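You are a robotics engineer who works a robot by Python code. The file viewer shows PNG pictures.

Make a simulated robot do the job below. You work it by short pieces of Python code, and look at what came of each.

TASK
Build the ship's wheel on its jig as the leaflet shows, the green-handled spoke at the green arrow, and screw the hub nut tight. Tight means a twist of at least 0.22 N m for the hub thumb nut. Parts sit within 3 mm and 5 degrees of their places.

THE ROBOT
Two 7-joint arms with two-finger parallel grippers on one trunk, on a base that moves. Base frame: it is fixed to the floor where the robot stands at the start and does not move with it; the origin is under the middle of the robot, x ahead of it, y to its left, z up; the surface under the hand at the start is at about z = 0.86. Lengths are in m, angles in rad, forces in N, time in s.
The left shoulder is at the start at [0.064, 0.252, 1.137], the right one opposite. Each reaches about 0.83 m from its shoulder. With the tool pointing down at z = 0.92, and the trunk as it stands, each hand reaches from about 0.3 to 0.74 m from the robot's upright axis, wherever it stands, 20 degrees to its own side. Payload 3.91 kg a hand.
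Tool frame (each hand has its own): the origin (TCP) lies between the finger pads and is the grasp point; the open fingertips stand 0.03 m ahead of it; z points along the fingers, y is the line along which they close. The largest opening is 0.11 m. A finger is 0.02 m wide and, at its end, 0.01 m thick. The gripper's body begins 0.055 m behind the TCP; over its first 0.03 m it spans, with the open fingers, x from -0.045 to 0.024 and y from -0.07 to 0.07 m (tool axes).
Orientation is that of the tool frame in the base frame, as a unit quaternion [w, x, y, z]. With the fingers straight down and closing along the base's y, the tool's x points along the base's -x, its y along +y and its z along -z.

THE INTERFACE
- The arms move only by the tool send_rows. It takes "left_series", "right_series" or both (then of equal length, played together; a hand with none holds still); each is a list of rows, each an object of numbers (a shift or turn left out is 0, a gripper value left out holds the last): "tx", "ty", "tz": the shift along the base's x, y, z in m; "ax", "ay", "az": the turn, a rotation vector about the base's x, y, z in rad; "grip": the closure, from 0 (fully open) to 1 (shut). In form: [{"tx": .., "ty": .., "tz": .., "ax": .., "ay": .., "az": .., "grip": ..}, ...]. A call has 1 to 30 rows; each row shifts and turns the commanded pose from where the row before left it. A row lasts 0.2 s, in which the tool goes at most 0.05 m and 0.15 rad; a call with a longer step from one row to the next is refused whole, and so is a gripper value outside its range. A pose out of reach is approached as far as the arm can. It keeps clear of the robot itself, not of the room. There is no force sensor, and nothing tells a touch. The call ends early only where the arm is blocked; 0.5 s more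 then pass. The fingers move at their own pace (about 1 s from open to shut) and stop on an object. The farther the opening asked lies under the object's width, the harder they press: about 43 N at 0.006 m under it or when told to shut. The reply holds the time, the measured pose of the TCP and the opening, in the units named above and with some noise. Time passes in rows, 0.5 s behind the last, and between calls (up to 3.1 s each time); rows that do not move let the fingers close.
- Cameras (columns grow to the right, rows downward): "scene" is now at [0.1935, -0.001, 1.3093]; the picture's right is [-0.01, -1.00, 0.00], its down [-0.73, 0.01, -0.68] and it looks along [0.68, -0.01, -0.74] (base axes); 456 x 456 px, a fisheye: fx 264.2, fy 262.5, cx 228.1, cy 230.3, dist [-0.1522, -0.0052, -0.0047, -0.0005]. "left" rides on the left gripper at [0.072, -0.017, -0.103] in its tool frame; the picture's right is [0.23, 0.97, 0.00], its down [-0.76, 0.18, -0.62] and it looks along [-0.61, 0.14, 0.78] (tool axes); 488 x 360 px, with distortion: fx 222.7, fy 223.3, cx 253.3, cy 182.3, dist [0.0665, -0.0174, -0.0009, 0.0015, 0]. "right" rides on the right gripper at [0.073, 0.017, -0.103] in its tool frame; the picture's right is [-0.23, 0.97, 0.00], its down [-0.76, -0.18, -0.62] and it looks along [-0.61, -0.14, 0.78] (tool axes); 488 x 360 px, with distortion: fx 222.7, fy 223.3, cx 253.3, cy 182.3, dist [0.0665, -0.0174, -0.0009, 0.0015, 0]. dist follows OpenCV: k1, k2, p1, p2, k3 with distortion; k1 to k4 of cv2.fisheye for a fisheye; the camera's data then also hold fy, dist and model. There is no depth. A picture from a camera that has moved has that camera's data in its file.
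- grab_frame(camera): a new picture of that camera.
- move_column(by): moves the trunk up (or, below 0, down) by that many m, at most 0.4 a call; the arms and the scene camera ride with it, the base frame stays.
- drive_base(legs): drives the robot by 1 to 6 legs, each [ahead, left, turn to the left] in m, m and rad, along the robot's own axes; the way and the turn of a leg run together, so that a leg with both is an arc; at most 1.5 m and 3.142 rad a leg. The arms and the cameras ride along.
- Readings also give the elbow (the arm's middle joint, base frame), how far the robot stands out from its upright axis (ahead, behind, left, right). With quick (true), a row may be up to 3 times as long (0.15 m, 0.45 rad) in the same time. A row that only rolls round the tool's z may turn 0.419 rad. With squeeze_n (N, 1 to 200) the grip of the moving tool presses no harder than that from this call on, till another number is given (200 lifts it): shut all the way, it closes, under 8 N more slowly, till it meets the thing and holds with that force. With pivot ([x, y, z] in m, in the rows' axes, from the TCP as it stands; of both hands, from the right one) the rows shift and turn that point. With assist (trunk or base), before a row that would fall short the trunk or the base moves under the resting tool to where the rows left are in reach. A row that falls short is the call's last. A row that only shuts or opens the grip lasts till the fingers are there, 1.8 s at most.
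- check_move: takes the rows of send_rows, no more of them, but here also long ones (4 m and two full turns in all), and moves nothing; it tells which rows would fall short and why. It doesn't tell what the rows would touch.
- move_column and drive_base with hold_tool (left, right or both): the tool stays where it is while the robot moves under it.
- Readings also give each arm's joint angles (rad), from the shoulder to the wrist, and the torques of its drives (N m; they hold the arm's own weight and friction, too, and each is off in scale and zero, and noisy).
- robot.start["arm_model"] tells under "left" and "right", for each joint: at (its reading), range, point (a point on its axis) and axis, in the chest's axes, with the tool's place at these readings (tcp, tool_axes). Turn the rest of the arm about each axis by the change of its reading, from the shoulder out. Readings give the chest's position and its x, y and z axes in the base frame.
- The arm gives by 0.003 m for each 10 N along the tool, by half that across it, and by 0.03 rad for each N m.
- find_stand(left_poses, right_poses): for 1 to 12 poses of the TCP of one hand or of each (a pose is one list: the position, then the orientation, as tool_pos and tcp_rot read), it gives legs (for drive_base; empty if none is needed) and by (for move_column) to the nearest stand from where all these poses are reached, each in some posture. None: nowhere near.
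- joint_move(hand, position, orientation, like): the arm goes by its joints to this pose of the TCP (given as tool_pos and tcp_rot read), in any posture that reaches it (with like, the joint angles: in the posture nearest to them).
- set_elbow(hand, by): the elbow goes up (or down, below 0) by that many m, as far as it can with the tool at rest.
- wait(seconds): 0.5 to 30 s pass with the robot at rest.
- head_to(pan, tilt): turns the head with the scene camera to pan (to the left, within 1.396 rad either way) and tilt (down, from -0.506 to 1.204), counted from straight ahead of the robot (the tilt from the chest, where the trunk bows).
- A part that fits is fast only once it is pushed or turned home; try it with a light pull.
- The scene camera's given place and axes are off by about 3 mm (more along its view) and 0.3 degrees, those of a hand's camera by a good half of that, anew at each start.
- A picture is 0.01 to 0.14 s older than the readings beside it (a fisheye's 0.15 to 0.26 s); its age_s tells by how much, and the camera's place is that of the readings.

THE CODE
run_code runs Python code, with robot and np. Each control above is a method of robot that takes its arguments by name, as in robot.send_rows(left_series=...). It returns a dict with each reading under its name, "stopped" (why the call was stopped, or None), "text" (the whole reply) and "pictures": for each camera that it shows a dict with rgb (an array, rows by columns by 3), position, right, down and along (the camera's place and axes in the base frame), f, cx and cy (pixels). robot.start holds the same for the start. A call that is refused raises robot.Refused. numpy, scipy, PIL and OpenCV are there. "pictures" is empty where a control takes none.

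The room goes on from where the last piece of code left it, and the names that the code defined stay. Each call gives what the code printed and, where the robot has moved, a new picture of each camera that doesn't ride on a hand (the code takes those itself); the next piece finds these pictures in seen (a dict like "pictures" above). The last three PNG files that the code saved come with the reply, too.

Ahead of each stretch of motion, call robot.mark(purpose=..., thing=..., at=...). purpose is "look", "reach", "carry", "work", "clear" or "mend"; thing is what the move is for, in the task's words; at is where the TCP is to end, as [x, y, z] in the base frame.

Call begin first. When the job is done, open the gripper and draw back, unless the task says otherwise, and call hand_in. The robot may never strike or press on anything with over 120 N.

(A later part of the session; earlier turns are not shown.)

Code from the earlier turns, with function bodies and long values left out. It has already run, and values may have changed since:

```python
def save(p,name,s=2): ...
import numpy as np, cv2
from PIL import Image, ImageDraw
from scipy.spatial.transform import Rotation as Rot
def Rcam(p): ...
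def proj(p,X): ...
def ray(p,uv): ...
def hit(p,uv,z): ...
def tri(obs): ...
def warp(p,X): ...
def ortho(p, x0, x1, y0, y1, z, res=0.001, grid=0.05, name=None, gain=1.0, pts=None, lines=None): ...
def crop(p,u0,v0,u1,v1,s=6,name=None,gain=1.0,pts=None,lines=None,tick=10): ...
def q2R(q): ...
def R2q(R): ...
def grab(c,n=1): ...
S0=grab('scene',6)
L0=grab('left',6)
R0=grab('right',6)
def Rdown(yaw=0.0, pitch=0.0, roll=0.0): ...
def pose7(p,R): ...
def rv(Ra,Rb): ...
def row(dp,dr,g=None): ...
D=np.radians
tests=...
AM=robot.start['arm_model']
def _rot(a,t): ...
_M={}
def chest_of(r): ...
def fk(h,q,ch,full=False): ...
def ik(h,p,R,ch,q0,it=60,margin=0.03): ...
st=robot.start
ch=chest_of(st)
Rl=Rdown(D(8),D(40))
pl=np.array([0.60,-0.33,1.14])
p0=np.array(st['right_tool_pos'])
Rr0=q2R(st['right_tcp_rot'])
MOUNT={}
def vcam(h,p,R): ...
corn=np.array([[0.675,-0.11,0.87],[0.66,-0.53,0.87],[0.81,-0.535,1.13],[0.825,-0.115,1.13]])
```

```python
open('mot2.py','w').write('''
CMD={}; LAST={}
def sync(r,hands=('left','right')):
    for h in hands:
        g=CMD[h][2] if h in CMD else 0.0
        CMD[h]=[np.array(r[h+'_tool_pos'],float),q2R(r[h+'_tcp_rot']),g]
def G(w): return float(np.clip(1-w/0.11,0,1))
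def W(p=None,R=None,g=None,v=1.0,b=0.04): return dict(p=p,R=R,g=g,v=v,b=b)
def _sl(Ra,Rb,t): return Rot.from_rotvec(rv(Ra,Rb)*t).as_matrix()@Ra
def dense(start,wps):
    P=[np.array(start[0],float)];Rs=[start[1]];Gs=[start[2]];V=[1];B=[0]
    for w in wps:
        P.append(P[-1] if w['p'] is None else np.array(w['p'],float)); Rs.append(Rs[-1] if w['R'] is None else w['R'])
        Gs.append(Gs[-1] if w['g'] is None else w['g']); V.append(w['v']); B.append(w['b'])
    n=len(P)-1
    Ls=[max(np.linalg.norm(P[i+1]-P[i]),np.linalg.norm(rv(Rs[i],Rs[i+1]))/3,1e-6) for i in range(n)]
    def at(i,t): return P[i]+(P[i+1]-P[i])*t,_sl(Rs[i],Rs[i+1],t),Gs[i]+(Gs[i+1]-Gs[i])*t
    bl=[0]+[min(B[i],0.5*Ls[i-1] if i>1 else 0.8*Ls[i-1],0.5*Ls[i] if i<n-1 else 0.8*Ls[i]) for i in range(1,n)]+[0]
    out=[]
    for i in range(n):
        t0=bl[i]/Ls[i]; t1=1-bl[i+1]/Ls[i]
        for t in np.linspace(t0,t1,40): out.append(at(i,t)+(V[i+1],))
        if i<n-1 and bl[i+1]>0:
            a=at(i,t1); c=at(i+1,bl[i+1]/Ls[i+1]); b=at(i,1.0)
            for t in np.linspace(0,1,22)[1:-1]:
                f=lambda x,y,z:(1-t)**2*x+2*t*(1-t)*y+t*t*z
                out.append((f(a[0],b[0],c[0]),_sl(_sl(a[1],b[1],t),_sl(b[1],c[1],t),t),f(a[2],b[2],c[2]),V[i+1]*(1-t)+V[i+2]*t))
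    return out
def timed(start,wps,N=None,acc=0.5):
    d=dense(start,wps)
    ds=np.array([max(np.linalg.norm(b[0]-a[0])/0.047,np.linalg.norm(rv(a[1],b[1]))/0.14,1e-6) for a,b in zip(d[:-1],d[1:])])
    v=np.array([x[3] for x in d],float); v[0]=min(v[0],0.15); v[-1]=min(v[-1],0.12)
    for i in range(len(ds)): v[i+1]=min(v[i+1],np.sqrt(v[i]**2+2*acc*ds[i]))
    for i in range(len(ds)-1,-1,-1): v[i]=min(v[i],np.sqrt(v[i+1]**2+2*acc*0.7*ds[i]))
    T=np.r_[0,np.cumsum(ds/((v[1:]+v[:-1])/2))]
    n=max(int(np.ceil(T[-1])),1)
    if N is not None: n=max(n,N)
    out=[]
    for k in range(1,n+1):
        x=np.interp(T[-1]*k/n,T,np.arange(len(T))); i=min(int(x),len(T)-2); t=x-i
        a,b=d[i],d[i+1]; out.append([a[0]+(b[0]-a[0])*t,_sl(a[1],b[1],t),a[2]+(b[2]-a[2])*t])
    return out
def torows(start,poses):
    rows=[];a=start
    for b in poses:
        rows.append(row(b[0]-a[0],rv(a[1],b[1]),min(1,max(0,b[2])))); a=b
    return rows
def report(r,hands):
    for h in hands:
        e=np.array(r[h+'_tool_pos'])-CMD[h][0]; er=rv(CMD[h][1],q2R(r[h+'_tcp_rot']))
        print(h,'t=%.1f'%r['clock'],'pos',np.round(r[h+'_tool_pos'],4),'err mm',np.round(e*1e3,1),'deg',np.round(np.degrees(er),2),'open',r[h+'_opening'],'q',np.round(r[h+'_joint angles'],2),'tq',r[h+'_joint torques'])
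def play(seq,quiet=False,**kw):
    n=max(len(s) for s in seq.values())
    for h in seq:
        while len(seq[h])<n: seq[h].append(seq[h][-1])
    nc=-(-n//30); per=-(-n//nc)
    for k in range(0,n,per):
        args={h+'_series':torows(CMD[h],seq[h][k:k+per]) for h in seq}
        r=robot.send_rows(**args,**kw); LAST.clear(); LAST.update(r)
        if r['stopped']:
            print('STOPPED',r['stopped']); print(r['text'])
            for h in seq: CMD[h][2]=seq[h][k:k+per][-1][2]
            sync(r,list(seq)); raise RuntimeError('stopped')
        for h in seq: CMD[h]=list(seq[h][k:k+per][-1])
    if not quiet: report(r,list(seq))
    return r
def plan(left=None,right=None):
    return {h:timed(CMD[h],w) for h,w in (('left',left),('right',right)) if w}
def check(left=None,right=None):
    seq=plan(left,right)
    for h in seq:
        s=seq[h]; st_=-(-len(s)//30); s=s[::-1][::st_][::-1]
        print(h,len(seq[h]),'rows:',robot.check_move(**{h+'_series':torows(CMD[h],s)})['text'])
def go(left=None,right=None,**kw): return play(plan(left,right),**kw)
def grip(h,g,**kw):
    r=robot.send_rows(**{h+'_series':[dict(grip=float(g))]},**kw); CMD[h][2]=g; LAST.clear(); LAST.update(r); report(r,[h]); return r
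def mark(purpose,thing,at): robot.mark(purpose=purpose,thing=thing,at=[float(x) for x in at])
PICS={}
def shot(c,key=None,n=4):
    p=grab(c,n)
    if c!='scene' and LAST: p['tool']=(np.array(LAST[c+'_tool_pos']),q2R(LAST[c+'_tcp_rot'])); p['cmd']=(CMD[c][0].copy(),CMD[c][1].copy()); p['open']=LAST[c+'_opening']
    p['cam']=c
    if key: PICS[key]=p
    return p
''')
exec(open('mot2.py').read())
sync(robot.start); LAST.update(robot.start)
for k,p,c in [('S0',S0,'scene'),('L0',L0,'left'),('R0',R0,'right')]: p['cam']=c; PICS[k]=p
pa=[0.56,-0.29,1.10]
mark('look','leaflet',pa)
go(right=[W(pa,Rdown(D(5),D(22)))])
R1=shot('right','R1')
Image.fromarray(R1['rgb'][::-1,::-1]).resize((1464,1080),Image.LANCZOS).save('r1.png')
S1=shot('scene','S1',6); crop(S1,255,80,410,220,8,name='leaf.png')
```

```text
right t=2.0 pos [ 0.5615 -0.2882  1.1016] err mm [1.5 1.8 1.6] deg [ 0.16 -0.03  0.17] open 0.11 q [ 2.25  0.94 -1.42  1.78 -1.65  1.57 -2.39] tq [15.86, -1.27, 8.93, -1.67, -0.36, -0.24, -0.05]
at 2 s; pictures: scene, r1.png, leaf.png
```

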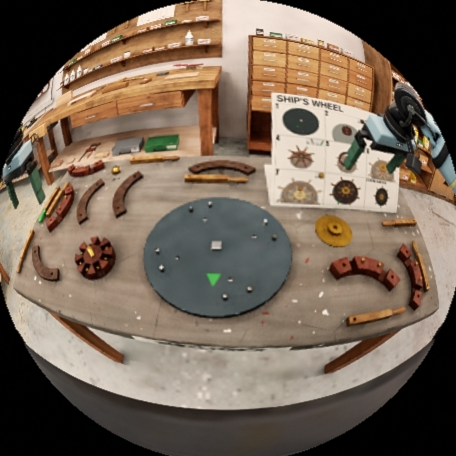

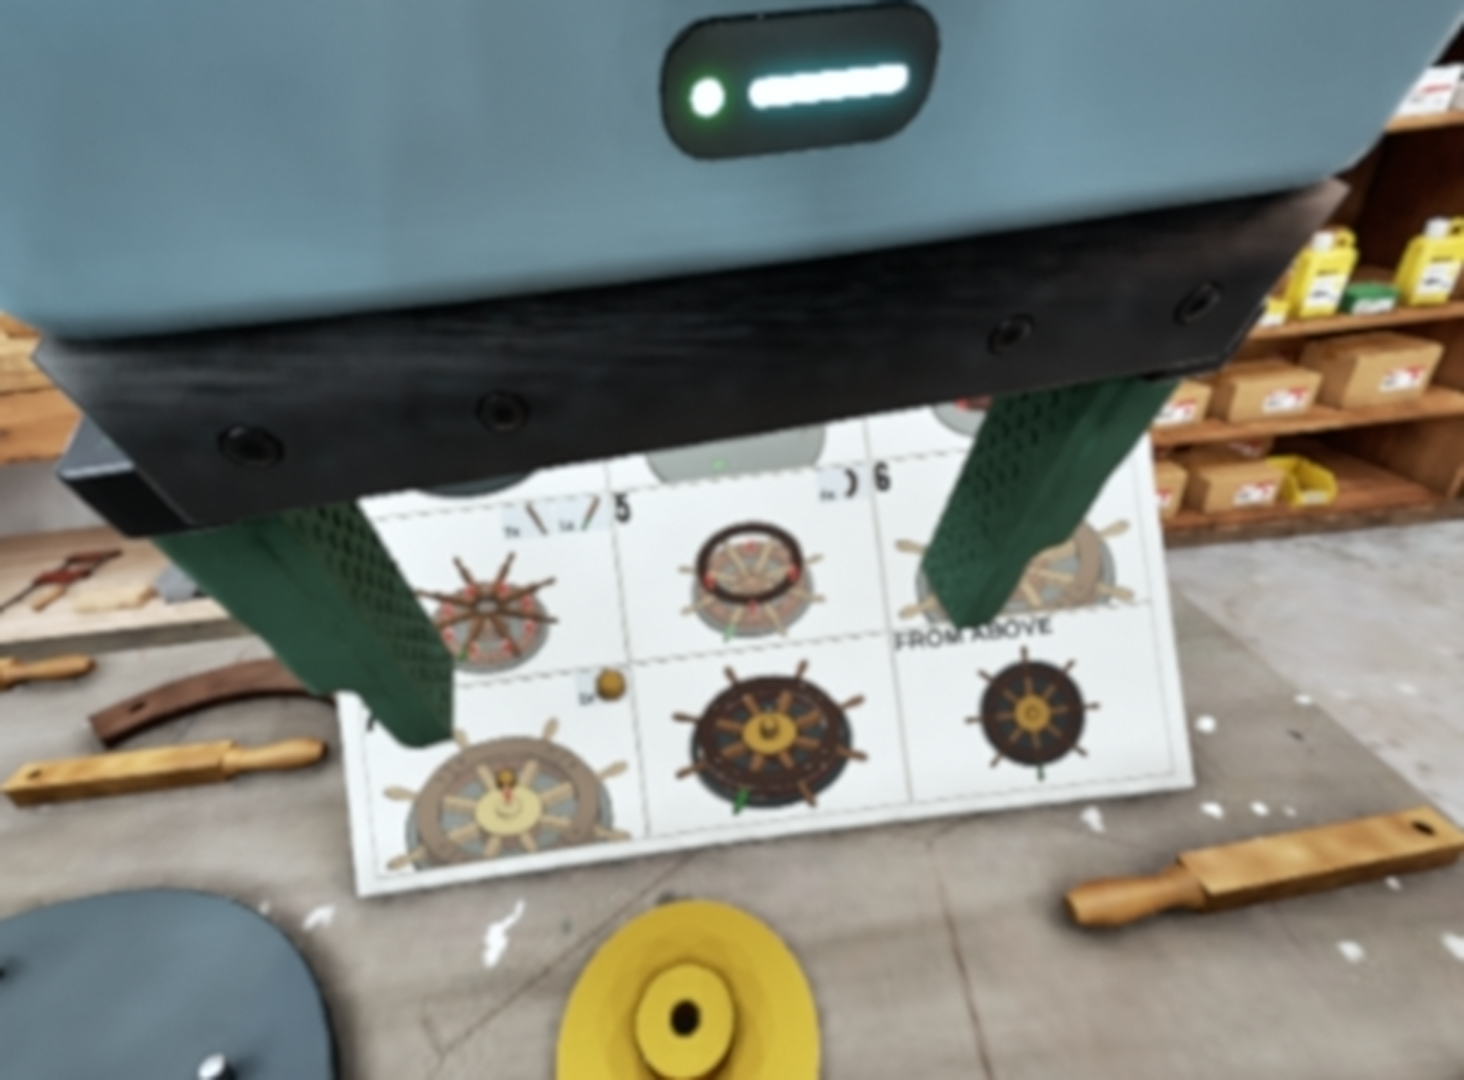

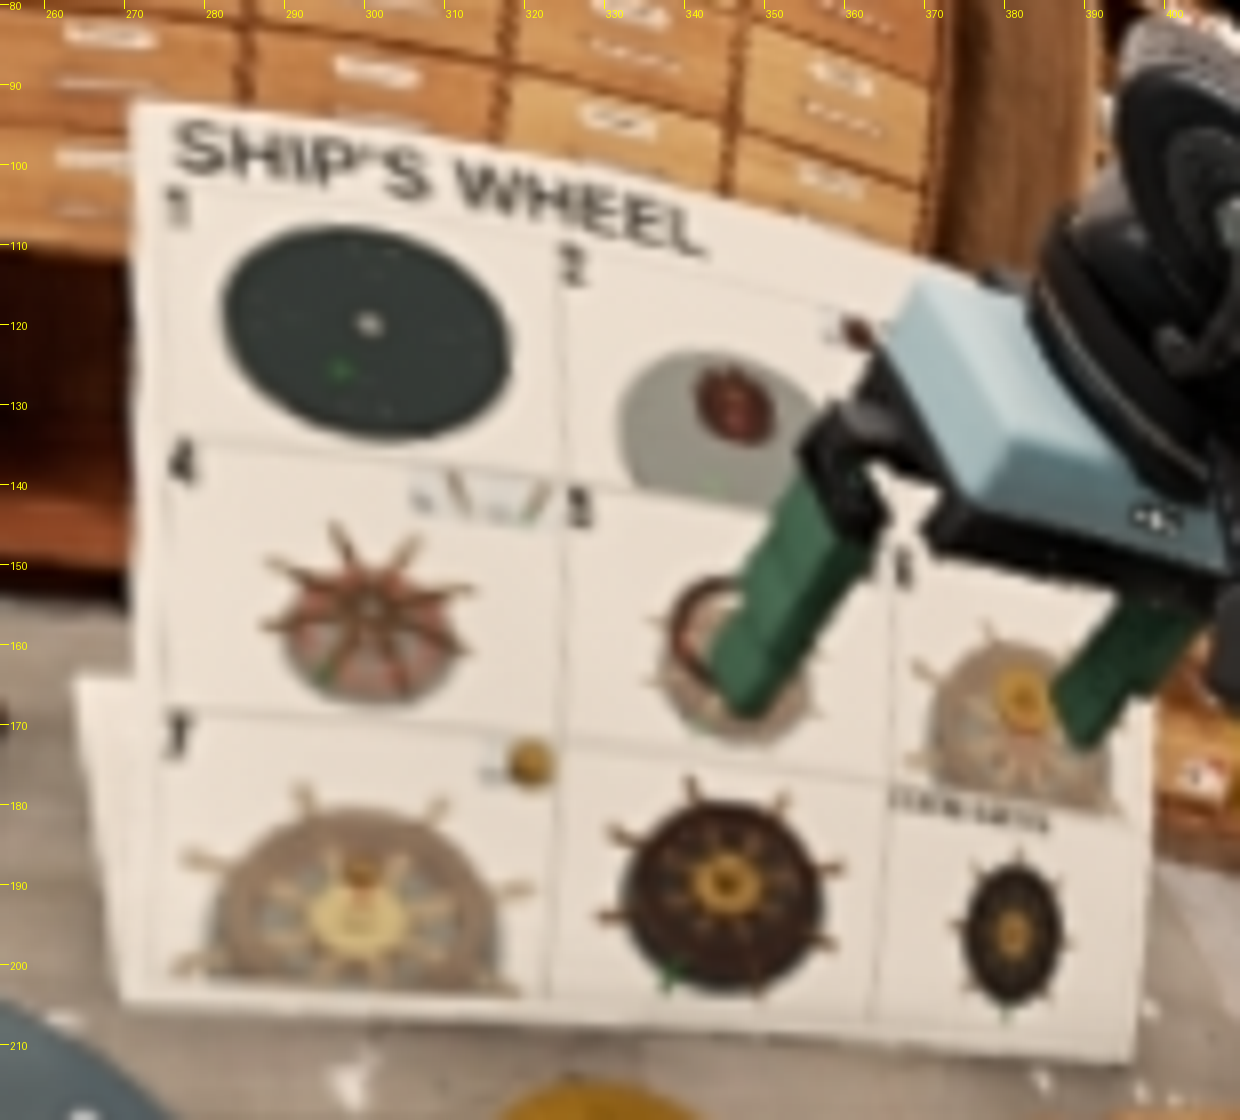

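```python
for i in range(3):
    r=robot.grab_frame(camera='right'); p=r['pictures']['right']; print(p['position'],p['along'],list(r.keys()))
for x in [0.9,0.95,1.0,1.05,1.1,1.2]:
    r=robot.find_stand(left_poses=[pose7([x,0.25,0.9],Rdown(0))]); print(x,r['text'].replace('\n',' '))
for x in [0.7,0.75,0.8,0.85,0.9,0.95]:
    r=robot.find_stand(left_poses=[pose7([x,0.25,0.9],Rdown(0))],right_poses=[pose7([x,-0.25,0.9],Rdown(0))]); print('both',x,r['text'].replace('\n',' '))
for x in [0.66,0.7,0.74,0.78,0.82]:
    print(x,robot.check_move(left_series=[row(np.array([x,0.25,0.9])-CMD['left'][0],[0,0,0])])['text'])
print(LAST['text'])
```

```text
[ 0.4528 -0.2806  1.1706] [ 0.8655 -0.066  -0.4964] ['stopped', 'text', 'taken', 'pictures']
[ 0.4528 -0.2806  1.1706] [ 0.8655 -0.066  -0.4964] ['stopped', 'text', 'taken', 'pictures']
[ 0.4528 -0.2806  1.1706] [ 0.8655 -0.066  -0.4964] ['stopped', 'text', 'taken', 'pictures']
0.9 legs: [[0.15, 0.075, 0.0], [0.0, 0.0, -1.047]] by: 0.0
0.95 legs: [[0.225, 0.225, 0.0], [0.0, 0.0, -1.047]] by: 0.1
1.0 legs: [[0.975, 0.0, 0.0]] by: -0.4
1.05 legs: [[0.975, 0.0, 0.0]] by: -0.4
1.1 legs: [[0.975, 0.0, 0.0]] by: -0.4
1.2 legs: [[0.975, 0.0, 0.0]] by: -0.4
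both 0.7 legs: [[0.15, 0.0, 0.0]] by: 0.0
both 0.75 legs: [[0.225, 0.0, 0.0]] by: 0.0
both 0.8 legs: [[0.225, 0.0, 0.0]] by: 0.0
both 0.85 legs: [[0.225, 0.075, 0.0]] by: -0.1
both 0.9 legs: [[0.975, 0.0, 0.0]] by: -0.4
both 0.95 legs: [[0.975, 0.0, 0.0]] by: -0.4
0.66 left hand would fall short: row 1 (row 1: joint 2 at its end (1 is at the shoulder); short by 0.05 m and 0.0 rad; another posture of the arm reaches the last pose; with assist the robot looks for a place from which the rows are in reach)
0.7 left hand would fall short: row 1 (row 1: joint 2 at its end (1 is at the shoulder); short by 0.093 m and 0.0 rad; another posture of the arm reaches the last pose; with assist the robot looks for a place from which the rows are in reach)
0.74 left hand would fall short: row 1 (row 1: joint 2 at its end (1 is at the shoulder); short by 0.135 m and 0.0 rad; no clear posture reaches the last pose from here; it does with the base 0.1 m ahead and 0.0 to the left; it does with the tool turned by [0.0, -0.524, 0.0] rad about the base axes; with assist the robot looks for a place from which the rows are in reach)
0.78 left hand would fall short: row 1 (row 1: joint 2 at its end (1 is at the shoulder); short by 0.176 m and 0.0 rad; no clear posture reaches the last pose from here; it does with the base 0.2 m ahead and 0.0 to the left; with assist the robot looks for a place from which the rows are in reach)
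0.82 left hand would fall short: row 1 (row 1: joint 2 at its end (1 is at the shoulder); short by 0.216 m and 0.0 rad; no clear posture reaches the last pose from here; it does with the base 0.2 m ahead and 0.0 to the left; with assist the robot looks for a place from which the rows are in reach)
clock: 2.0
left_tool_pos: [0.4676, 0.3924, 1.1212]
left_tcp_rot: [0.0, 0.0, 1.0, 0.001]
left_opening: 0.1101
left_joint angles: [-0.045, 2.182, 0.654, 1.721, 2.096, -1.539, 0.487]
left_joint torques: [12.31, 10.2, 5.65, -3.9, 0.02, -0.15, 0.0]
left_elbow: [0.1843, 0.5131, 1.3023]
right_tool_pos: [0.5615, -0.2882, 1.1016]
right_tcp_rot: [0.191, -0.044, 0.981, 0.01]
right_opening: 0.11
right_joint angles: [2.246, 0.937, -1.424, 1.777, -1.648, 1.573, -2.391]
right_joint torques: [15.86, -1.27, 8.93, -1.67, -0.36, -0.24, -0.05]
right_elbow: [0.2773, -0.4998, 1.1875]
right joints allow a turn about the tool's z of: [5.411, -0.524]
trunk travel left (down, up): [-0.4, 0.114]
robot x, y, heading: [0.0041, 0.0015, 0.001]
stands out: [0.586, 0.291, 0.593, 0.574]
chest position: [0.044, 0.0001, 1.1456]
chest axes: [[0.8928, 0.0001, -0.4504], [0.0, 1.0, 0.0001], [0.4504, -0.0001, 0.8928]]
head pan, tilt: [-0.012, 0.826]
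at 2 s; pictures: scene
```

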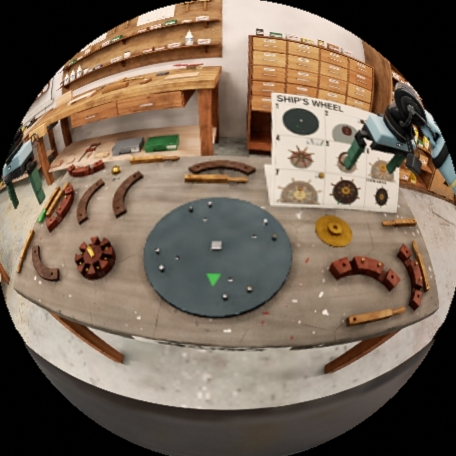

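```python
def mount(p,T): return np.round(T[1].T@(p['position']-T[0]),4), np.round(Rcam(p)@T[1],4)
print(mount(R1,R1['tool'])); print(mount(R1,R1['cmd'])); print(MOUNT['right'])
print(fk('right',LAST['right_joint angles'],chest_of(LAST))[0],LAST['right_tool_pos'])
L1=shot('left','L1',6); print(L1['position'],L0['position'],S1['position'],S0['position'])
crop(L1,140,25,235,130,10,name='a.png',gain=1.4)
crop(S1,135,190,300,325,8,name='b.png')
crop(S1,10,145,160,295,8,name='c.png')
```

```text
(array([ 0.0738,  0.0176, -0.1043]), array([[-0.2296,  0.9733,  0.0023],
       [-0.7605, -0.178 , -0.6244],
       [-0.6073, -0.1451,  0.7811]]))
(array([ 0.0718,  0.0187, -0.1052]), array([[-0.228 ,  0.9737, -0.0015],
       [-0.7604, -0.179 , -0.6243],
       [-0.6082, -0.1412,  0.7812]]))
(array([ 0.0725    ,  0.01839456, -0.10273699]), array([[-2.27195524e-01,  9.73848926e-01, -6.80252296e-04],
       [-7.61186653e-01, -1.78017777e-01, -6.23622122e-01],
       [-6.07434830e-01, -1.41166356e-01,  7.81725647e-01]]))
[ 0.55863606 -0.28938107  1.10056493] [0.5615, -0.2882, 1.1016]
[0.3975 0.3767 1.2235] [0.3976 0.3768 1.2234] [ 1.9330e-01 -1.1000e-03  1.3096e+00] [ 1.9350e-01 -1.0000e-03  1.3093e+00]
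at 2 s; pictures: a.png, b.png, c.png
```

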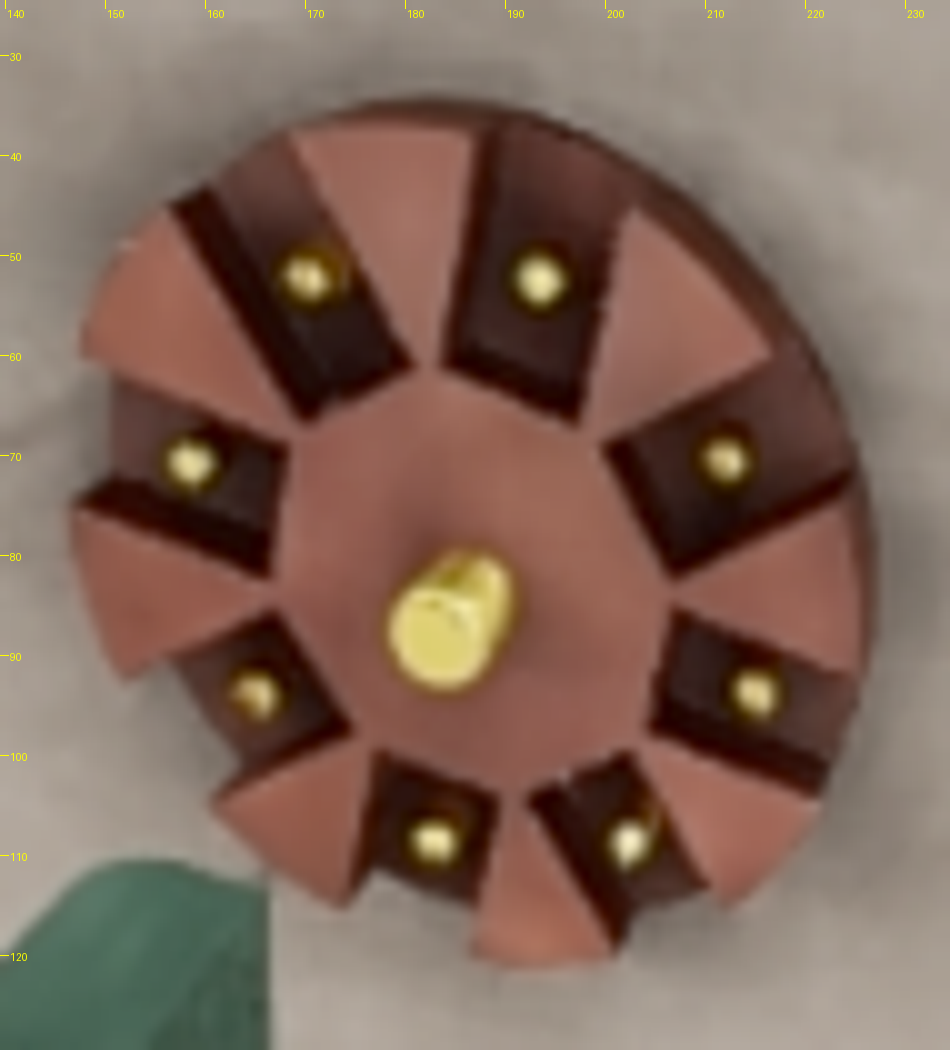

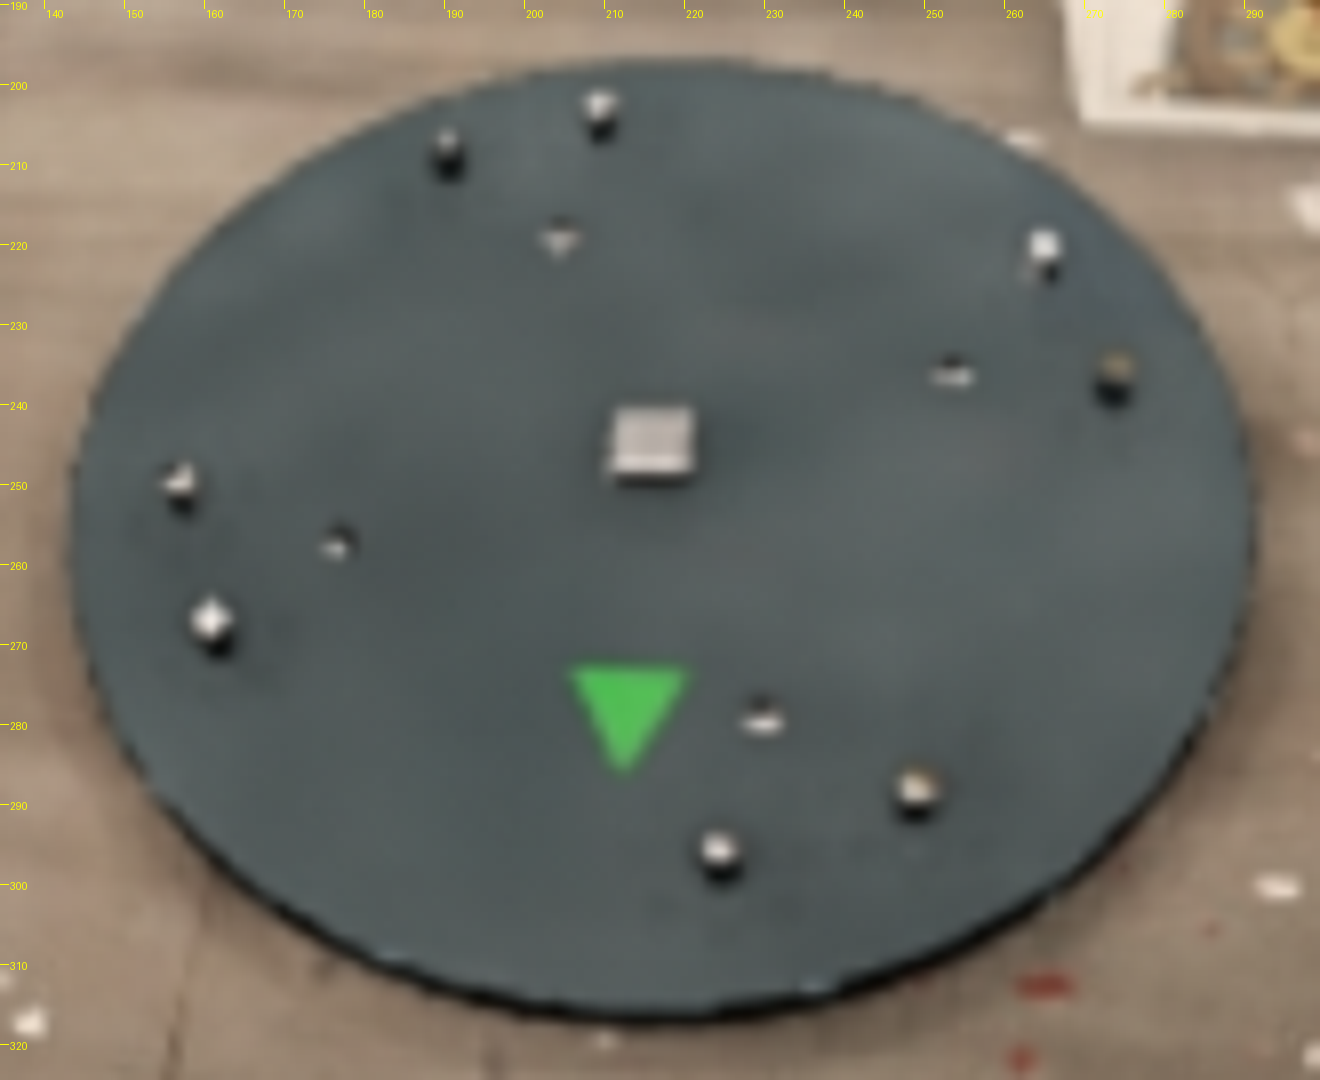

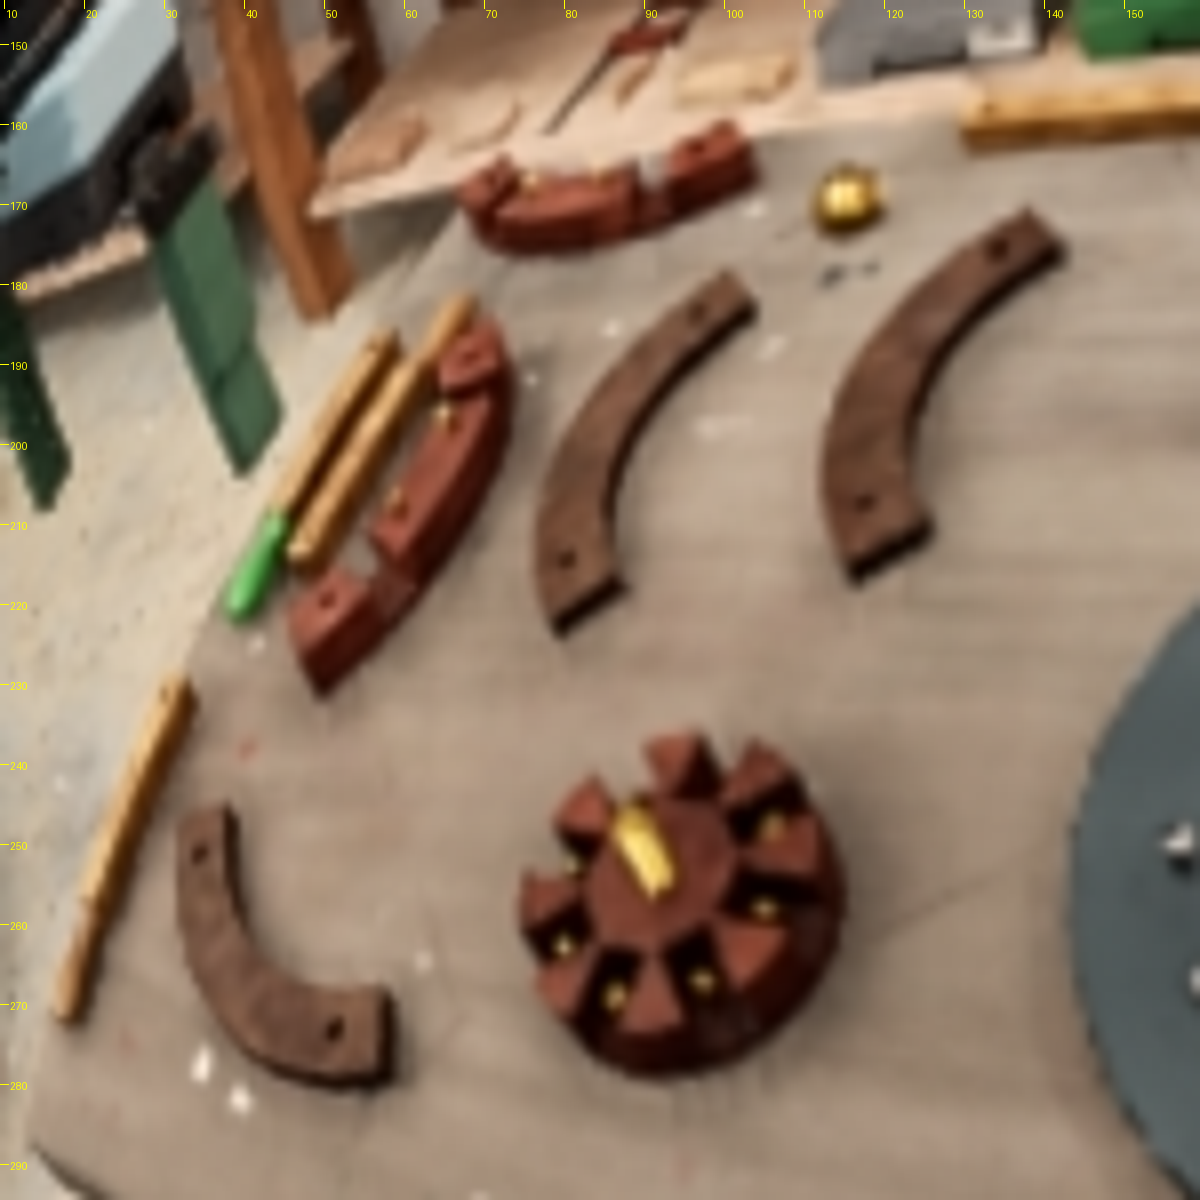

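```python
import time
from scipy import ndimage as ndi
def gray(a): return a.astype(float).mean(-1)
def patch(p,c,half,z,res=0.0005):
    xs=np.arange(half,-half,-res); X=np.stack([c[0]+xs[:,None]+0*xs[None],c[1]+0*xs[:,None]+xs[None],np.full((len(xs),len(xs)),z)],-1)
    return gray(warp(p,X))
def shift(a,b,res=0.0005,m=24):
    a=ndi.gaussian_filter(a,2).astype(np.float32); b=ndi.gaussian_filter(b,2).astype(np.float32)
    c=cv2.matchTemplate(b,a[m:-m,m:-m],cv2.TM_CCOEFF_NORMED); i,j=np.unravel_index(c.argmax(),c.shape)
    return np.round([-(i-m)*res*1e3,-(j-m)*res*1e3,c.max()],2)
for z in [0.855,0.86,0.865,0.87]:
    print(z,'R0-R1',shift(patch(R0,(0.635,-0.178),0.032,z),patch(R1,(0.635,-0.178),0.032,z)),
      'R0-S',shift(patch(R0,(0.635,-0.178),0.032,z,),patch(S1,(0.635,-0.178),0.032,z),m=36),
      shift(patch(R0,(0.43,-0.165),0.045,z),patch(S1,(0.43,-0.165),0.045,z),m=36),
      'L0-S',shift(patch(L0,(0.42,0.515),0.04,z),patch(S1,(0.42,0.515),0.04,z),m=36),shift(patch(L0,(0.735,0.38),0.04,z),patch(S1,(0.735,0.38),0.04,z),m=40))
Lp=[pose7([0.885,0.51,0.897],Rdown(D(-25))),pose7([0.905,0.26,0.895],Rdown(D(-90))),pose7([0.87,0.01,0.893],Rdown(0)),pose7([0.86,0.37,0.895],Rdown(0)),pose7([0.76,0.62,0.895],Rdown(0)),pose7([0.54,0.645,0.895],Rdown(0)),
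    pose7([0.46,0.52,0.895],Rdown(D(55))),pose7([0.545,0.02,0.99],Rdown(0)),pose7([0.423,0.077,0.97],Rdown(D(65))),pose7([0.455,0.024,0.97],Rdown(0))]
Rp=[pose7([0.35,-0.31,0.895],Rdown(D(-90))),pose7([0.45,-0.55,0.895],Rdown(0)),pose7([0.615,-0.56,0.895],Rdown(D(-90))),pose7([0.667,-0.037,0.95],Rdown(D(65))),pose7([0.545,0.02,0.97],Rdown(0))]
print(robot.find_stand(left_poses=Lp,right_poses=Rp)['text'])
print(robot.find_stand(left_poses=Lp)['text'])
print(robot.find_stand(left_poses=Lp[1:],right_poses=Rp)['text'])
```

```text
0.855 R0-R1 [3.   3.   0.99] R0-S [15.   -4.    0.99] [ 6.5  -3.5   0.91] L0-S [ 5.   12.5   0.93] [14.5  11.    0.82]
0.86 R0-R1 [ 3.  -0.5  1. ] R0-S [13.   -4.    0.99] [ 4.   -3.5   0.93] L0-S [3.   9.   0.92] [13.    7.    0.83]
0.865 R0-R1 [ 3.5  -4.5   0.99] R0-S [11.   -4.    0.99] [ 1.5  -4.    0.93] L0-S [0.5  5.   0.92] [11.5   3.    0.84]
0.87 R0-R1 [ 3.   -8.    0.99] R0-S [ 9.   -4.    0.98] [-1.   -4.    0.93] L0-S [-1.5   1.    0.92] [10.   -1.5   0.85]
legs: None
by: None
legs: [[0.15, 0.375, 0.0], [0.0, 0.0, -1.571]]
by: -0.2
legs: None
by: None
at 2 s; pictures: scene
```

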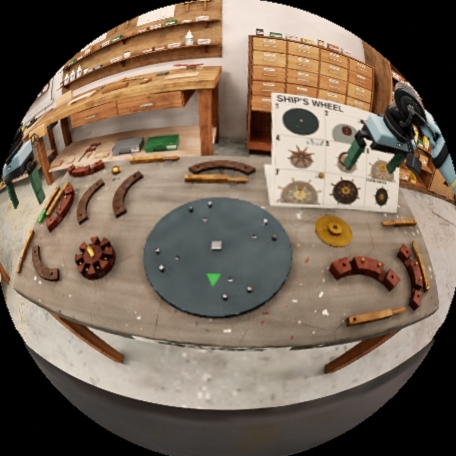

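```python
def chk(h,p,R):
    t=robot.check_move(**{h+'_series':[row(np.array(p)-CMD[h][0],rv(CMD[h][1],R))]})['text']
    return ('O' if 'every row' in t else 'p' if 'another posture of the arm reaches' in t else '.'),t
t0=time.time()
for z in [0.91,0.98]:
  for yw in [0,90,-90,170]:
    print('z',z,'yaw',yw)
    for x in [0.34,0.30,0.26,0.22]:
        print(x,' '.join(chk('right',[x,y,z],Rdown(D(yw)))[0] for y in [0.1,0.03,-0.04,-0.11,-0.18,-0.25]))
print(time.time()-t0)
print(chk('right',[0.24,-0.04,0.91],Rdown(0))[1])
print(chk('right',[0.26,-0.04,0.98],Rdown(D(90)))[1])
for x in [0.66,0.68,0.69,0.70]: print(x,chk('right',[x,-0.25,0.9],Rdown(0))[1])
```

```text
z 0.91 yaw 0
0.34 O O O O O O
0.3 O O O O . .
0.26 O O O . . .
0.22 O O O . . .
z 0.91 yaw 90
0.34 O O O O p p
0.3 O O O O . .
0.26 O O O . . .
0.22 O O O . . .
z 0.91 yaw -90
0.34 O O O O O O
0.3 O O O O . .
0.26 O O O . . .
0.22 O O O . . .
z 0.91 yaw 170
0.34 p p p p p p
0.3 p p p p . .
0.26 p p p . . .
0.22 p p p . . .
z 0.98 yaw 0
0.34 O O O O O O
0.3 O O O O . .
0.26 O O O . . .
0.22 . . . . . .
z 0.98 yaw 90
0.34 O O O O p p
0.3 O O O O . .
0.26 O O O . . .
0.22 . . . . . .
z 0.98 yaw -90
0.34 O O O O O O
0.3 O O O O . .
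0.26 O O O . . .
0.22 . . . . . .
z 0.98 yaw 170
0.34 p p p p p p
0.3 p p p p . .
0.26 p p p . . .
0.22 . . . . . .
36.19338011741638
every row is in reach
every row is in reach
0.66 every row is in reach
0.68 every row is in reach
0.69 every row is in reach
0.7 every row is in reach
at 2 s; pictures: scene
```

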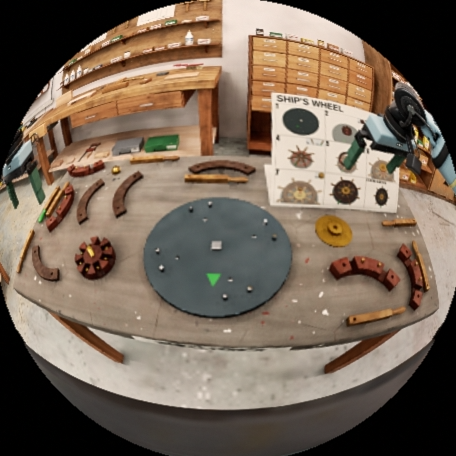

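```python
open('fit.py','w').write('''
import copy
from scipy import ndimage as ndi
from scipy.optimize import least_squares
D=np.radians
def Rz(a): c,s=np.cos(a),np.sin(a); return np.array([[c,-s,0],[s,c,0],[0,0,1.]])
def seg(a,b,n,lab,m=0.12):
    a=np.array(a,float);b=np.array(b,float); t=np.linspace(m,1-m,n)[:,None]; d=b-a
    return a+d*t,np.tile(d/(np.linalg.norm(d)+1e-12),(n,1)),[lab]*n
def arc(r,z,a0,a1,n,lab,c=(0,0),m=0.0):
    t=a0+(a1-a0)*(m+(1-2*m)*(np.arange(n)+0.5)/n)
    return np.stack([c[0]+r*np.cos(t),c[1]+r*np.sin(t),z+0*t],-1),np.stack([-np.sin(t),np.cos(t),0*t],-1),[lab]*n
def rot_(c,a): R=Rz(a); return c[0]@R.T,c[1]@R.T,c[2]
def cylsil(c,r,z0,z1,cam,n,lab):
    d=cam[:2]-np.array(c); L=np.linalg.norm(d); a=np.arctan2(d[1],d[0]); b=np.arccos(min(r/L,0.999)); out=[]
    for s in (-1,1):
        x,y=c[0]+r*np.cos(a+s*b),c[1]+r*np.sin(a+s*b); out.append(seg((x,y,z0),(x,y,z1),n,lab))
    return out
TP=2*np.pi
def curves(k,d,cam):
    C=[]
    if k=='hub':
        R,H,w,ri,hf=d['R'],d['H'],d['w']/2,d['ri'],d['hf']; ro=np.sqrt(R*R-w*w); b=np.arcsin(w/R)
        for i in range(8):
            a=i*TP/8
            for c in [seg((ri,w,H),(ro,w,H),8,'top'),seg((ri,-w,H),(ro,-w,H),8,'top'),seg((ri,-w,H),(ri,w,H),6,'top'),arc(R,H,b,TP/8-b,7,'toparc',m=.08),arc(R,hf,-b,b,5,'floor',m=.1),
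                      seg((ro,w,hf),(ro,w,H),3,'vert',.25),seg((ro,-w,hf),(ro,-w,H),3,'vert',.25),arc(d['pr'],d['ph'],0,TP,6,'pin',c=(d['rp'],0))]: C.append(rot_(c,a))
        C.append(arc(R,0,0,TP,90,'base')); C.append(arc(d['rb'],d['hb'],0,TP,20,'bolt')); C+=cylsil((0,0),d['rb'],H,d['hb'],cam,6,'boltside')
    if k=='jig':   # local z=0 on the table, x toward the green arrow
        H=d['H']; C.append(arc(d['R'],H,0,TP,240,'disc')); C.append(arc(d['R'],0,0,TP,120,'base')); s=d['s']/2
        for i in range(4):
            a=i*TP/4; C.append(rot_(seg((s,-s,d['hs']),(s,s,d['hs']),8,'sq'),a))
            for sg in (-1,1):
                t=a+d['aj']+sg*d['dp']; c=(d['rp']*np.cos(t),d['rp']*np.sin(t)); C.append(arc(d['pr'],d['ph'],0,TP,12,'pin',c=c)); C+=cylsil(c,d['pr2'],H,d['ph'],cam,3,'pinside')
            t=a+d['aj']; C.append(arc(d['sr'],H+0.0005,0,TP,12,'screw',c=(d['rs']*np.cos(t),d['rs']*np.sin(t))))
        A=[(d['a0'],-d['aw'],H),(d['a0'],d['aw'],H),(d['a1'],0,H)]
        for i in range(3): C.append(seg(A[i],A[(i+1)%3],10,'arrow'))
    if k in('rim','cover'):  # origin = wheel centre, x through the middle, z=0 underside
        Ri,Ro,H,al=d['Ri'],d['Ro'],d['H'],d['al']
        P=lambda r,a,z:(r*np.cos(a),r*np.sin(a),z)
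        for s in (-1,1):
            C.append(seg(P(Ri,s*al,H),P(Ro,s*al,H),10,'end')); C.append(seg(P(Ri,s*al,0),P(Ro,s*al,0),6,'base'))
            C.append(arc(d['hr'],H,0,TP,14,'hole',c=P(d['rh'],s*d['ah'],0)[:2]))
        for r in (Ri,Ro): C.append(arc(r,0,-al,al,40,'base',m=.02))
        if k=='cover':
            for r in (Ri,Ro): C.append(arc(r,H,-al,al,70,'top',m=.01))
        else:
            w=d['w']/2; n=TP/16; hf=d['hf']
            for r in (Ri,Ro):
                b=np.arcsin(w/r); C.append(arc(r,H,-n+b,n-b,30,'top',m=.03))
                for s in (-1,1): C.append(arc(r,H,s*(n+b),s*al,14,'top',m=.06)); C.append(arc(r,hf,s*n-b,s*n+b,5,'floor',m=.12))
            for s in (-1,1):
                for t in (-1,1): C.append(rot_(seg((np.sqrt(Ri*Ri-w*w),t*w,H),(np.sqrt(Ro*Ro-w*w),t*w,H),12,'notch'),s*n))
                c=P(d['rp'],s*d['ap'],0)[:2]; C.append(arc(d['pr'],d['ph'],0,TP,10,'pin',c=c))
    if k=='spoke':  # origin = hole, x toward the handle, z=0 underside
        w,H,a,b=d['w']/2,d['H'],-d['e'],d['L']
        for z,lab,n in ((H,'top',40),(0,'base',24)):
            for s in(-1,1): C.append(seg((a,s*w,z),(b,s*w,z),n,lab,.03))
            C.append(seg((a,-w,z),(a,w,z),8,'end' if z else 'base'))
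        C.append(seg((b,-w,H),(b,w,H),8,'shoulder')); C.append(arc(d['hr'],H,0,TP,16,'hole'))
    if k=='cap':
        C.append(arc(d['R'],d['H'],0,TP,100,'top')); C.append(arc(d['R'],0,0,TP,60,'base')); C.append(arc(d['rb'],d['hb'],0,TP,40,'boss')); C.append(arc(d['rb'],d['H'],0,TP,30,'bossbase')); C.append(arc(d['hr'],d['hb'],0,TP,24,'hole'))
    if k=='nut':
        C.append(arc(d['R'],d['H'],0,TP,40,'top')); C.append(arc(d['R'],0,0,TP,40,'base')); C+=cylsil((0,0),d['R'],0,d['H'],cam,6,'side')
    return np.vstack([c[0] for c in C]),np.vstack([c[1] for c in C]),np.array(sum([c[2] for c in C],[]))
def inside(k,d,X,m=0.0):
    x,y,z=X[...,0],X[...,1],X[...,2]; r=np.hypot(x,y); a=np.arctan2(y,x)
    if k=='hub':
        b=(a+TP/16)%(TP/8)-TP/16; slot=(np.abs(r*np.sin(b))<d['w']/2-m)&(r*np.cos(b)>d['ri']+m)&(z>d['hf']+m)
        return ((r<d['R']+m)&(z>-m)&(z<d['H']+m)&~slot)|((r<d['rb']+m)&(z>0)&(z<d['hb']+m))
    if k=='jig': return (r<d['R']+m)&(z<d['H']+m)&(z>-0.001)
    if k in('rim','cover'):
        I=(r>d['Ri']-m)&(r<d['Ro']+m)&(np.abs(a)<d['al']+m/0.13)&(z>-m)&(z<d['H']+m)
        if k=='rim': I&=~((np.abs(r*np.sin(np.abs(a)-TP/16))<d['w']/2-m)&(z>d['hf']+m))
        return I
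    if k=='spoke': return ((np.abs(y)<d['w']/2+m)&(x>-d['e']-m)&(x<d['L']+m)&(z>-m)&(z<d['H']+m))|((x>d['L']+0.002)&(x<d['L']+d['Lh']+m)&(np.hypot(y,z-d['H']/2)<d['H']/2+m-0.001))
    if k=='cap': return (z>-m)&(((r<d['R']+m)&(z<d['H']+m))|((r<d['rb']+m)&(z<d['hb']+m)))
    if k=='nut': return (z>-m)&(r<d['R']+m)&(z<d['H']+m)
def hand_inside(X,op,m=0.0015):
    x,y,z=X[...,0],np.abs(X[...,1]),X[...,2]
    th=np.where(z>0.008,0.011,0.014+0.008*np.clip((0.008-z)/0.06,0,1))
    f=(np.abs(x)<0.0105+m)&(y>op/2-m)&(y<op/2+th+m)&(z<0.030+m)&(z>-0.06)
    return f|((z<-0.055+m)&(z>-0.09)&(x<0.0255+m)&(x>-0.05)&(y<0.095))
def O(kind,x,y,z,yaw,R=None): return dict(kind=kind,t=np.array([x,y,z],float),R=Rz(yaw) if R is None else R)
def yaw_of(o): return np.arctan2(o['R'][1,0],o['R'][0,0])
def ostr(o):
    return '%s t=%s yaw=%.2f tilt=%s'%(o['kind'],np.round(o['t'],4),np.degrees(yaw_of(o)),np.round(np.degrees(o['R'][:2,2]),2))
def visible(p,Xw,o,others,dims):
    v=p['position']-Xw; L=np.linalg.norm(v,axis=1); v=v/L[:,None]
    s=np.r_[np.arange(0.0015,0.02,0.0015),np.arange(0.02,0.16,0.003)]
    Q=Xw[:,None]+v[:,None]*s[None,:,None]
    vis=~inside(o['kind'],dims[o['kind']],(Q-o['t'])@o['R'],-0.0002).any(1)
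    for b in others:
        if b is o: continue
        vis&=~inside(b['kind'],dims[b['kind']],(Q[:,1:]-b['t'])@b['R'],0.0008).any(1)
    for (tp,tR,op) in p.get('hands',[]):
        dd=np.linalg.norm(tp-Xw,axis=1); s2=np.maximum(dd[:,None]+np.arange(-0.09,0.13,0.002)[None],0.0005); s2=np.minimum(s2,L[:,None]-0.02)
        vis&=~hand_inside((Xw[:,None]+v[:,None]*s2[...,None]-tp)@tR,op).any(1)
    return vis
def fimg(p):
    if '_f' not in p: p['_f']=p['rgb'].astype(np.float32)
    return p['_f']
def search(p,uv,n,rng):
    s=np.arange(-rng-1.5,rng+1.51,0.25); t=np.stack([-n[:,1],n[:,0]],-1); prof=0
    for k in(-0.7,0,0.7):
        q=(uv[:,None]+n[:,None]*s[None,:,None]+k*t[:,None]).astype(np.float32)
        prof=prof+cv2.remap(fimg(p),q[...,0],q[...,1],cv2.INTER_CUBIC,borderMode=cv2.BORDER_REPLICATE)/3
    g=np.linalg.norm(ndi.gaussian_filter1d(prof,2.0,axis=1,order=1,mode='nearest'),axis=-1)*4
    pk=np.zeros_like(g,bool); pk[:,1:-1]=(g[:,1:-1]>=g[:,:-2])&(g[:,1:-1]>g[:,2:]); pk&=np.abs(s)[None]<=rng
    sc=np.where(pk,np.sqrt(g)*np.exp(-0.5*(s/(0.7*rng))**2)[None],0); i=np.clip(sc.argmax(1),1,len(s)-2); j=np.arange(len(i))
    a,b,c=g[j,i-1],g[j,i],g[j,i+1]; off=0.5*(a-c)/np.minimum(a-2*b+c,-1e-6)
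    return s[i]+0.25*np.clip(off,-1,1),np.where(sc.max(1)>0,b,0)
def camadj(p,dt,dr):
    q=dict(p); R=Rot.from_rotvec(dr).as_matrix(); q['position']=p['position']+dt
    for k in('right','down','along'): q[k]=R@p[k]
    if 'hands' in p and p['cam']!='scene': q['hands']=[(q['position']+R@(a-p['position']),R@b,c) for a,b,c in p['hands']]
    return q
def fit(views,objs,free,fdims=(),camsig=None,occ=(),rngs=(6,4,2.5,1.5,1.5),skip=(),only=None,verbose=True,gmin=7,setdims=True):
    """free: per object a 6-list of prior sigmas (x,y,z,rx,ry,rz about its pivot; 0 = fixed). fdims: (kind,name) list. camsig: per view 6 sigmas."""
    views=list(views); nv=len(views); camsig=camsig or [[0]*6]*nv
    sig=np.r_[np.ravel(free),np.ravel(camsig),[(0.05 if f[1] in('al','ah','ap','dp','aj') else 0.004) if len(f)<3 else f[2] for f in fdims]].astype(float); idx=np.nonzero(sig)[0]
    sc=np.minimum(sig,0.003); no=len(objs)
    piv=[o['t']+o['R']@(np.array([0.13,0,0.01]) if o['kind'] in('rim','cover') else np.array([0.05,0,0.01]) if o['kind']=='spoke' else np.zeros(3)) for o in objs]
    def un(xx):
        v=np.zeros(len(sig)); v[idx]=xx*sc[idx]; os_=[]
        for i,o in enumerate(objs):
            R=Rot.from_rotvec(v[6*i+3:6*i+6]).as_matrix(); os_.append(dict(o,t=piv[i]+R@(o['t']-piv[i])+v[6*i:6*i+3],R=R@o['R']))
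        vs=[camadj(p,v[6*(no+i):6*(no+i)+3],v[6*(no+i)+3:6*(no+i)+6]) if any(camsig[i]) else p for i,p in enumerate(views)]
        dm={k:dict(x) for k,x in DIM.items()}
        for i,f in enumerate(fdims): dm[f[0]][f[1]]+=v[6*(no+nv)+i]
        return os_,vs,dm,v
    def pts(o,p,dm):
        P,T,L=curves(o['kind'],dm[o['kind']],(p['position']-o['t'])@o['R']); return P@o['R'].T+o['t'],T@o['R'].T,L
    for p in views: fimg(p)
    x=np.zeros(len(idx))
    for rng in rngs:
        os_,vs,dm,_=un(x); M=[]
        for vi,p in enumerate(vs):
            for oi,o in enumerate(os_):
                if 'views' in o and vi not in o['views']: continue
                X,T,L=pts(o,p,dm); uv=proj(p,X); t=proj(p,X+T*1e-4)-uv; ln=np.linalg.norm(t,axis=1); t/=ln[:,None]+1e-12; n=np.stack([t[:,1],-t[:,0]],-1)
                h,w=p['rgb'].shape[:2]; ok=(uv[:,0]>2)&(uv[:,0]<w-3)&(uv[:,1]>2)&(uv[:,1]<h-3)&(ln>0.005)
                sk=list(skip)+list(o.get('skip',[])); ok&=~np.isin(L,sk)
                if only: ok&=np.isin(L,only)
                if 'only' in o: ok&=np.isin(L,o['only'])
                if rng>3: ok&=~np.isin(L,['pin','pinside','floor','vert'])
                if 'mask' in p and ok.any(): ok[ok]=~p['mask'][uv[ok,1].astype(int),uv[ok,0].astype(int)]
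                if ok.any(): ok[ok]=visible(p,X[ok],o,[b for b in os_ if 'views' not in b or vi in b['views']]+list(occ),dm)
                i=np.nonzero(ok)[0]
                if len(i)==0: continue
                d,g=search(p,uv[i],n[i],rng); k=g>gmin; i=i[k]
                M.append((vi,oi,i,n[i],(uv[i]*n[i]).sum(1)+d[k],np.minimum(g[k]/20,1)**0.5,L[i]))
        def res(xx,raw=False):
            os_,vs,dm,v=un(xx); R=[]
            for vi,oi,i,n,c,w,L in M: R.append(((proj(vs[vi],pts(os_[oi],vs[vi],dm)[0][i])*n).sum(1)-c))
            if raw: return R
            r=np.concatenate([a*m[5] for a,m in zip(R,M)]); s=max(0.35,rng/5)
            r=np.sign(r)*s*np.sqrt(np.log1p((r/s)**2))/0.8
            return np.r_[r,v[idx]/sig[idx]]
        sol=least_squares(res,x,method='lm',max_nfev=12*(len(x)+1),diff_step=None,xtol=1e-4,ftol=1e-5); x=sol.x
    os_,vs,dm,v=un(x); sd=np.zeros(len(sig)); sd[idx]=np.sqrt(np.diag(np.linalg.inv(sol.jac.T@sol.jac)))*sc[idx]
    R=res(x,True)
    if verbose:
        for m,r in zip(M,R):
            if len(r): print(' view',m[0],os_[m[1]]['kind'],'n',len(r),'med|r| %.2f'%np.median(np.abs(r)),{str(l):int((m[6]==l).sum()) for l in set(m[6])} if verbose>1 else '')
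        for i,o in enumerate(os_):
            if any(free[i]): print(' ',ostr(o),'d mm',np.round(v[6*i:6*i+3]*1e3,1),'deg',np.round(np.degrees(v[6*i+3:6*i+6]),2),'sd',np.round(sd[6*i:6*i+3]*1e3,2),np.round(np.degrees(sd[6*i+3:6*i+6]),2))
        for i in range(nv):
            if any(camsig[i]): a=6*(no+i); print('  cam',i,'mm',np.round(v[a:a+3]*1e3,2),'deg',np.round(np.degrees(v[a+3:a+6]),2),'sd',np.round(sd[a:a+3]*1e3,2))
        if fdims: print('  dims',{f[0]+'.'+f[1]:(round(dm[f[0]][f[1]],5),round(sd[6*(no+nv)+i],5)) for i,f in enumerate(fdims)})
    if setdims:
        for k in dm: DIM[k].update(dm[k])
    FITINFO.update(M=M,R=R,v=v,sd=sd)
    return os_,vs
FITINFO={}
def show(p,objs,name=None,box=None,s=None,gain=1.3,occ=(),skip=()):
    U=[];allo=list(objs)+list(occ)
    for o in objs:
        P,T,L=curves(o['kind'],DIM[o['kind']],(p['position']-o['t'])@o['R']); X=P@o['R'].T+o['t']; k=visible(p,X,o,allo,DIM)&~np.isin(L,list(skip)); U.append(proj(p,X[k]))
    U=np.vstack(U); h,w=p['rgb'].shape[:2]; U=U[(U[:,0]>0)&(U[:,0]<w)&(U[:,1]>0)&(U[:,1]<h)]
    if box is None: box=(max(0,int(U[:,0].min())-12),max(0,int(U[:,1].min())-12),min(w,int(U[:,0].max())+12),min(h,int(U[:,1].max())+12))
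    s=s or int(max(2,min(10,1200/(box[2]-box[0]),850/(box[3]-box[1]))))
    im=crop(p,*box,s,gain=gain,tick=20); d=ImageDraw.Draw(im)
    for q in U:
        x,y=(q[0]-box[0]+.5)*s,(q[1]-box[1]+.5)*s; d.ellipse([x-1,y-1,x+1,y+1],fill=(0,255,255))
    if name: im.save(name)
    return im
''')
exec(open('fit.py').read())
DIM=dict(hub=dict(R=0.052,H=0.032,w=0.0195,ri=0.026,hf=0.014,rp=0.038,pr=0.0025,ph=0.025,rb=0.006,hb=0.058),
 jig=dict(R=0.16,H=0.008,s=0.02,hs=0.016,aj=D(22.5),dp=D(10.5),rp=0.13,pr=0.003,pr2=0.0033,ph=0.018,sr=0.004,rs=0.086,a0=0.068,a1=0.098,aw=0.014),
 rim=dict(Ri=0.113,Ro=0.147,H=0.032,al=D(44.5),hr=0.0036,rh=0.13,ah=D(34.5),w=0.0195,hf=0.014,rp=0.13,ap=D(10.5),pr=0.003,ph=0.04),
 cover=dict(Ri=0.113,Ro=0.147,H=0.01,al=D(44.5),hr=0.0036,rh=0.13,ah=D(34.5)),
 spoke=dict(w=0.018,H=0.018,e=0.011,L=0.11,Lh=0.055,hr=0.0035),
 cap=dict(R=0.05,H=0.005,rb=0.018,hb=0.017,hr=0.0065),nut=dict(R=0.013,H=0.018))
def sethands(p,r):
    hs=['left','right'] if p['cam']=='scene' else [p['cam']]
    p['hands']=[(np.array(r[h+'_tool_pos']),q2R(r[h+'_tcp_rot']),r[h+'_opening']) for h in hs]
for k in ['S0','L0','R0']: sethands(PICS[k],robot.start)
for k in ['S1','L1','R1']: sethands(PICS[k],LAST)
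hub=O('hub',0.504,0.3085,0.86,D(-8.9))
(hub,),_=fit([L1],[hub],[[.01,.01,0,0,0,.1]],only=['top','toparc'],rngs=(6,4,2))
(hub,),_=fit([L1],[hub],[[.01,.01,0,0,0,.1]],[('hub',k) for k in ['R','H','w','ri','hf','rp','ph','rb','hb']],rngs=(3,2.5,2,1.5),verbose=2)
show(L1,[hub],'a.png')
show(S1,[hub],'b.png')
```

```text
view 0 hub n 225 med|r| 0.36 
  hub t=[0.5062 0.3069 0.86  ] yaw=-8.69 tilt=[0. 0.] d mm [ 2.2 -1.6  0. ] deg [0.   0.   0.21] sd [0.15 0.15 0.  ] [0.  0.  0.2]
 view 0 hub n 412 med|r| 0.13 {'toparc': 51, 'boltside': 12, 'vert': 32, 'floor': 38, 'top': 175, 'bolt': 20, 'base': 36, 'pin': 48}
  hub t=[0.507  0.3063 0.86  ] yaw=-8.61 tilt=[0. 0.] d mm [ 0.8 -0.5  0. ] deg [0.   0.   0.08] sd [0.48 0.31 0.  ] [0.   0.   0.13]
  dims {'hub.R': (np.float64(0.05395), np.float64(0.0003)), 'hub.H': (np.float64(0.02959), np.float64(0.00148)), 'hub.w': (np.float64(0.01872), np.float64(0.00021)), 'hub.ri': (np.float64(0.02613), np.float64(0.0002)), 'hub.hf': (np.float64(0.01198), np.float64(0.00174)), 'hub.rp': (np.float64(0.03957), np.float64(0.00039)), 'hub.ph': (np.float64(0.02348), np.float64(0.00165)), 'hub.rb': (np.float64(0.00586), np.float64(0.00025)), 'hub.hb': (np.float64(0.0505), np.float64(0.00173))}
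at 2 s; pictures: a.png, b.png
```

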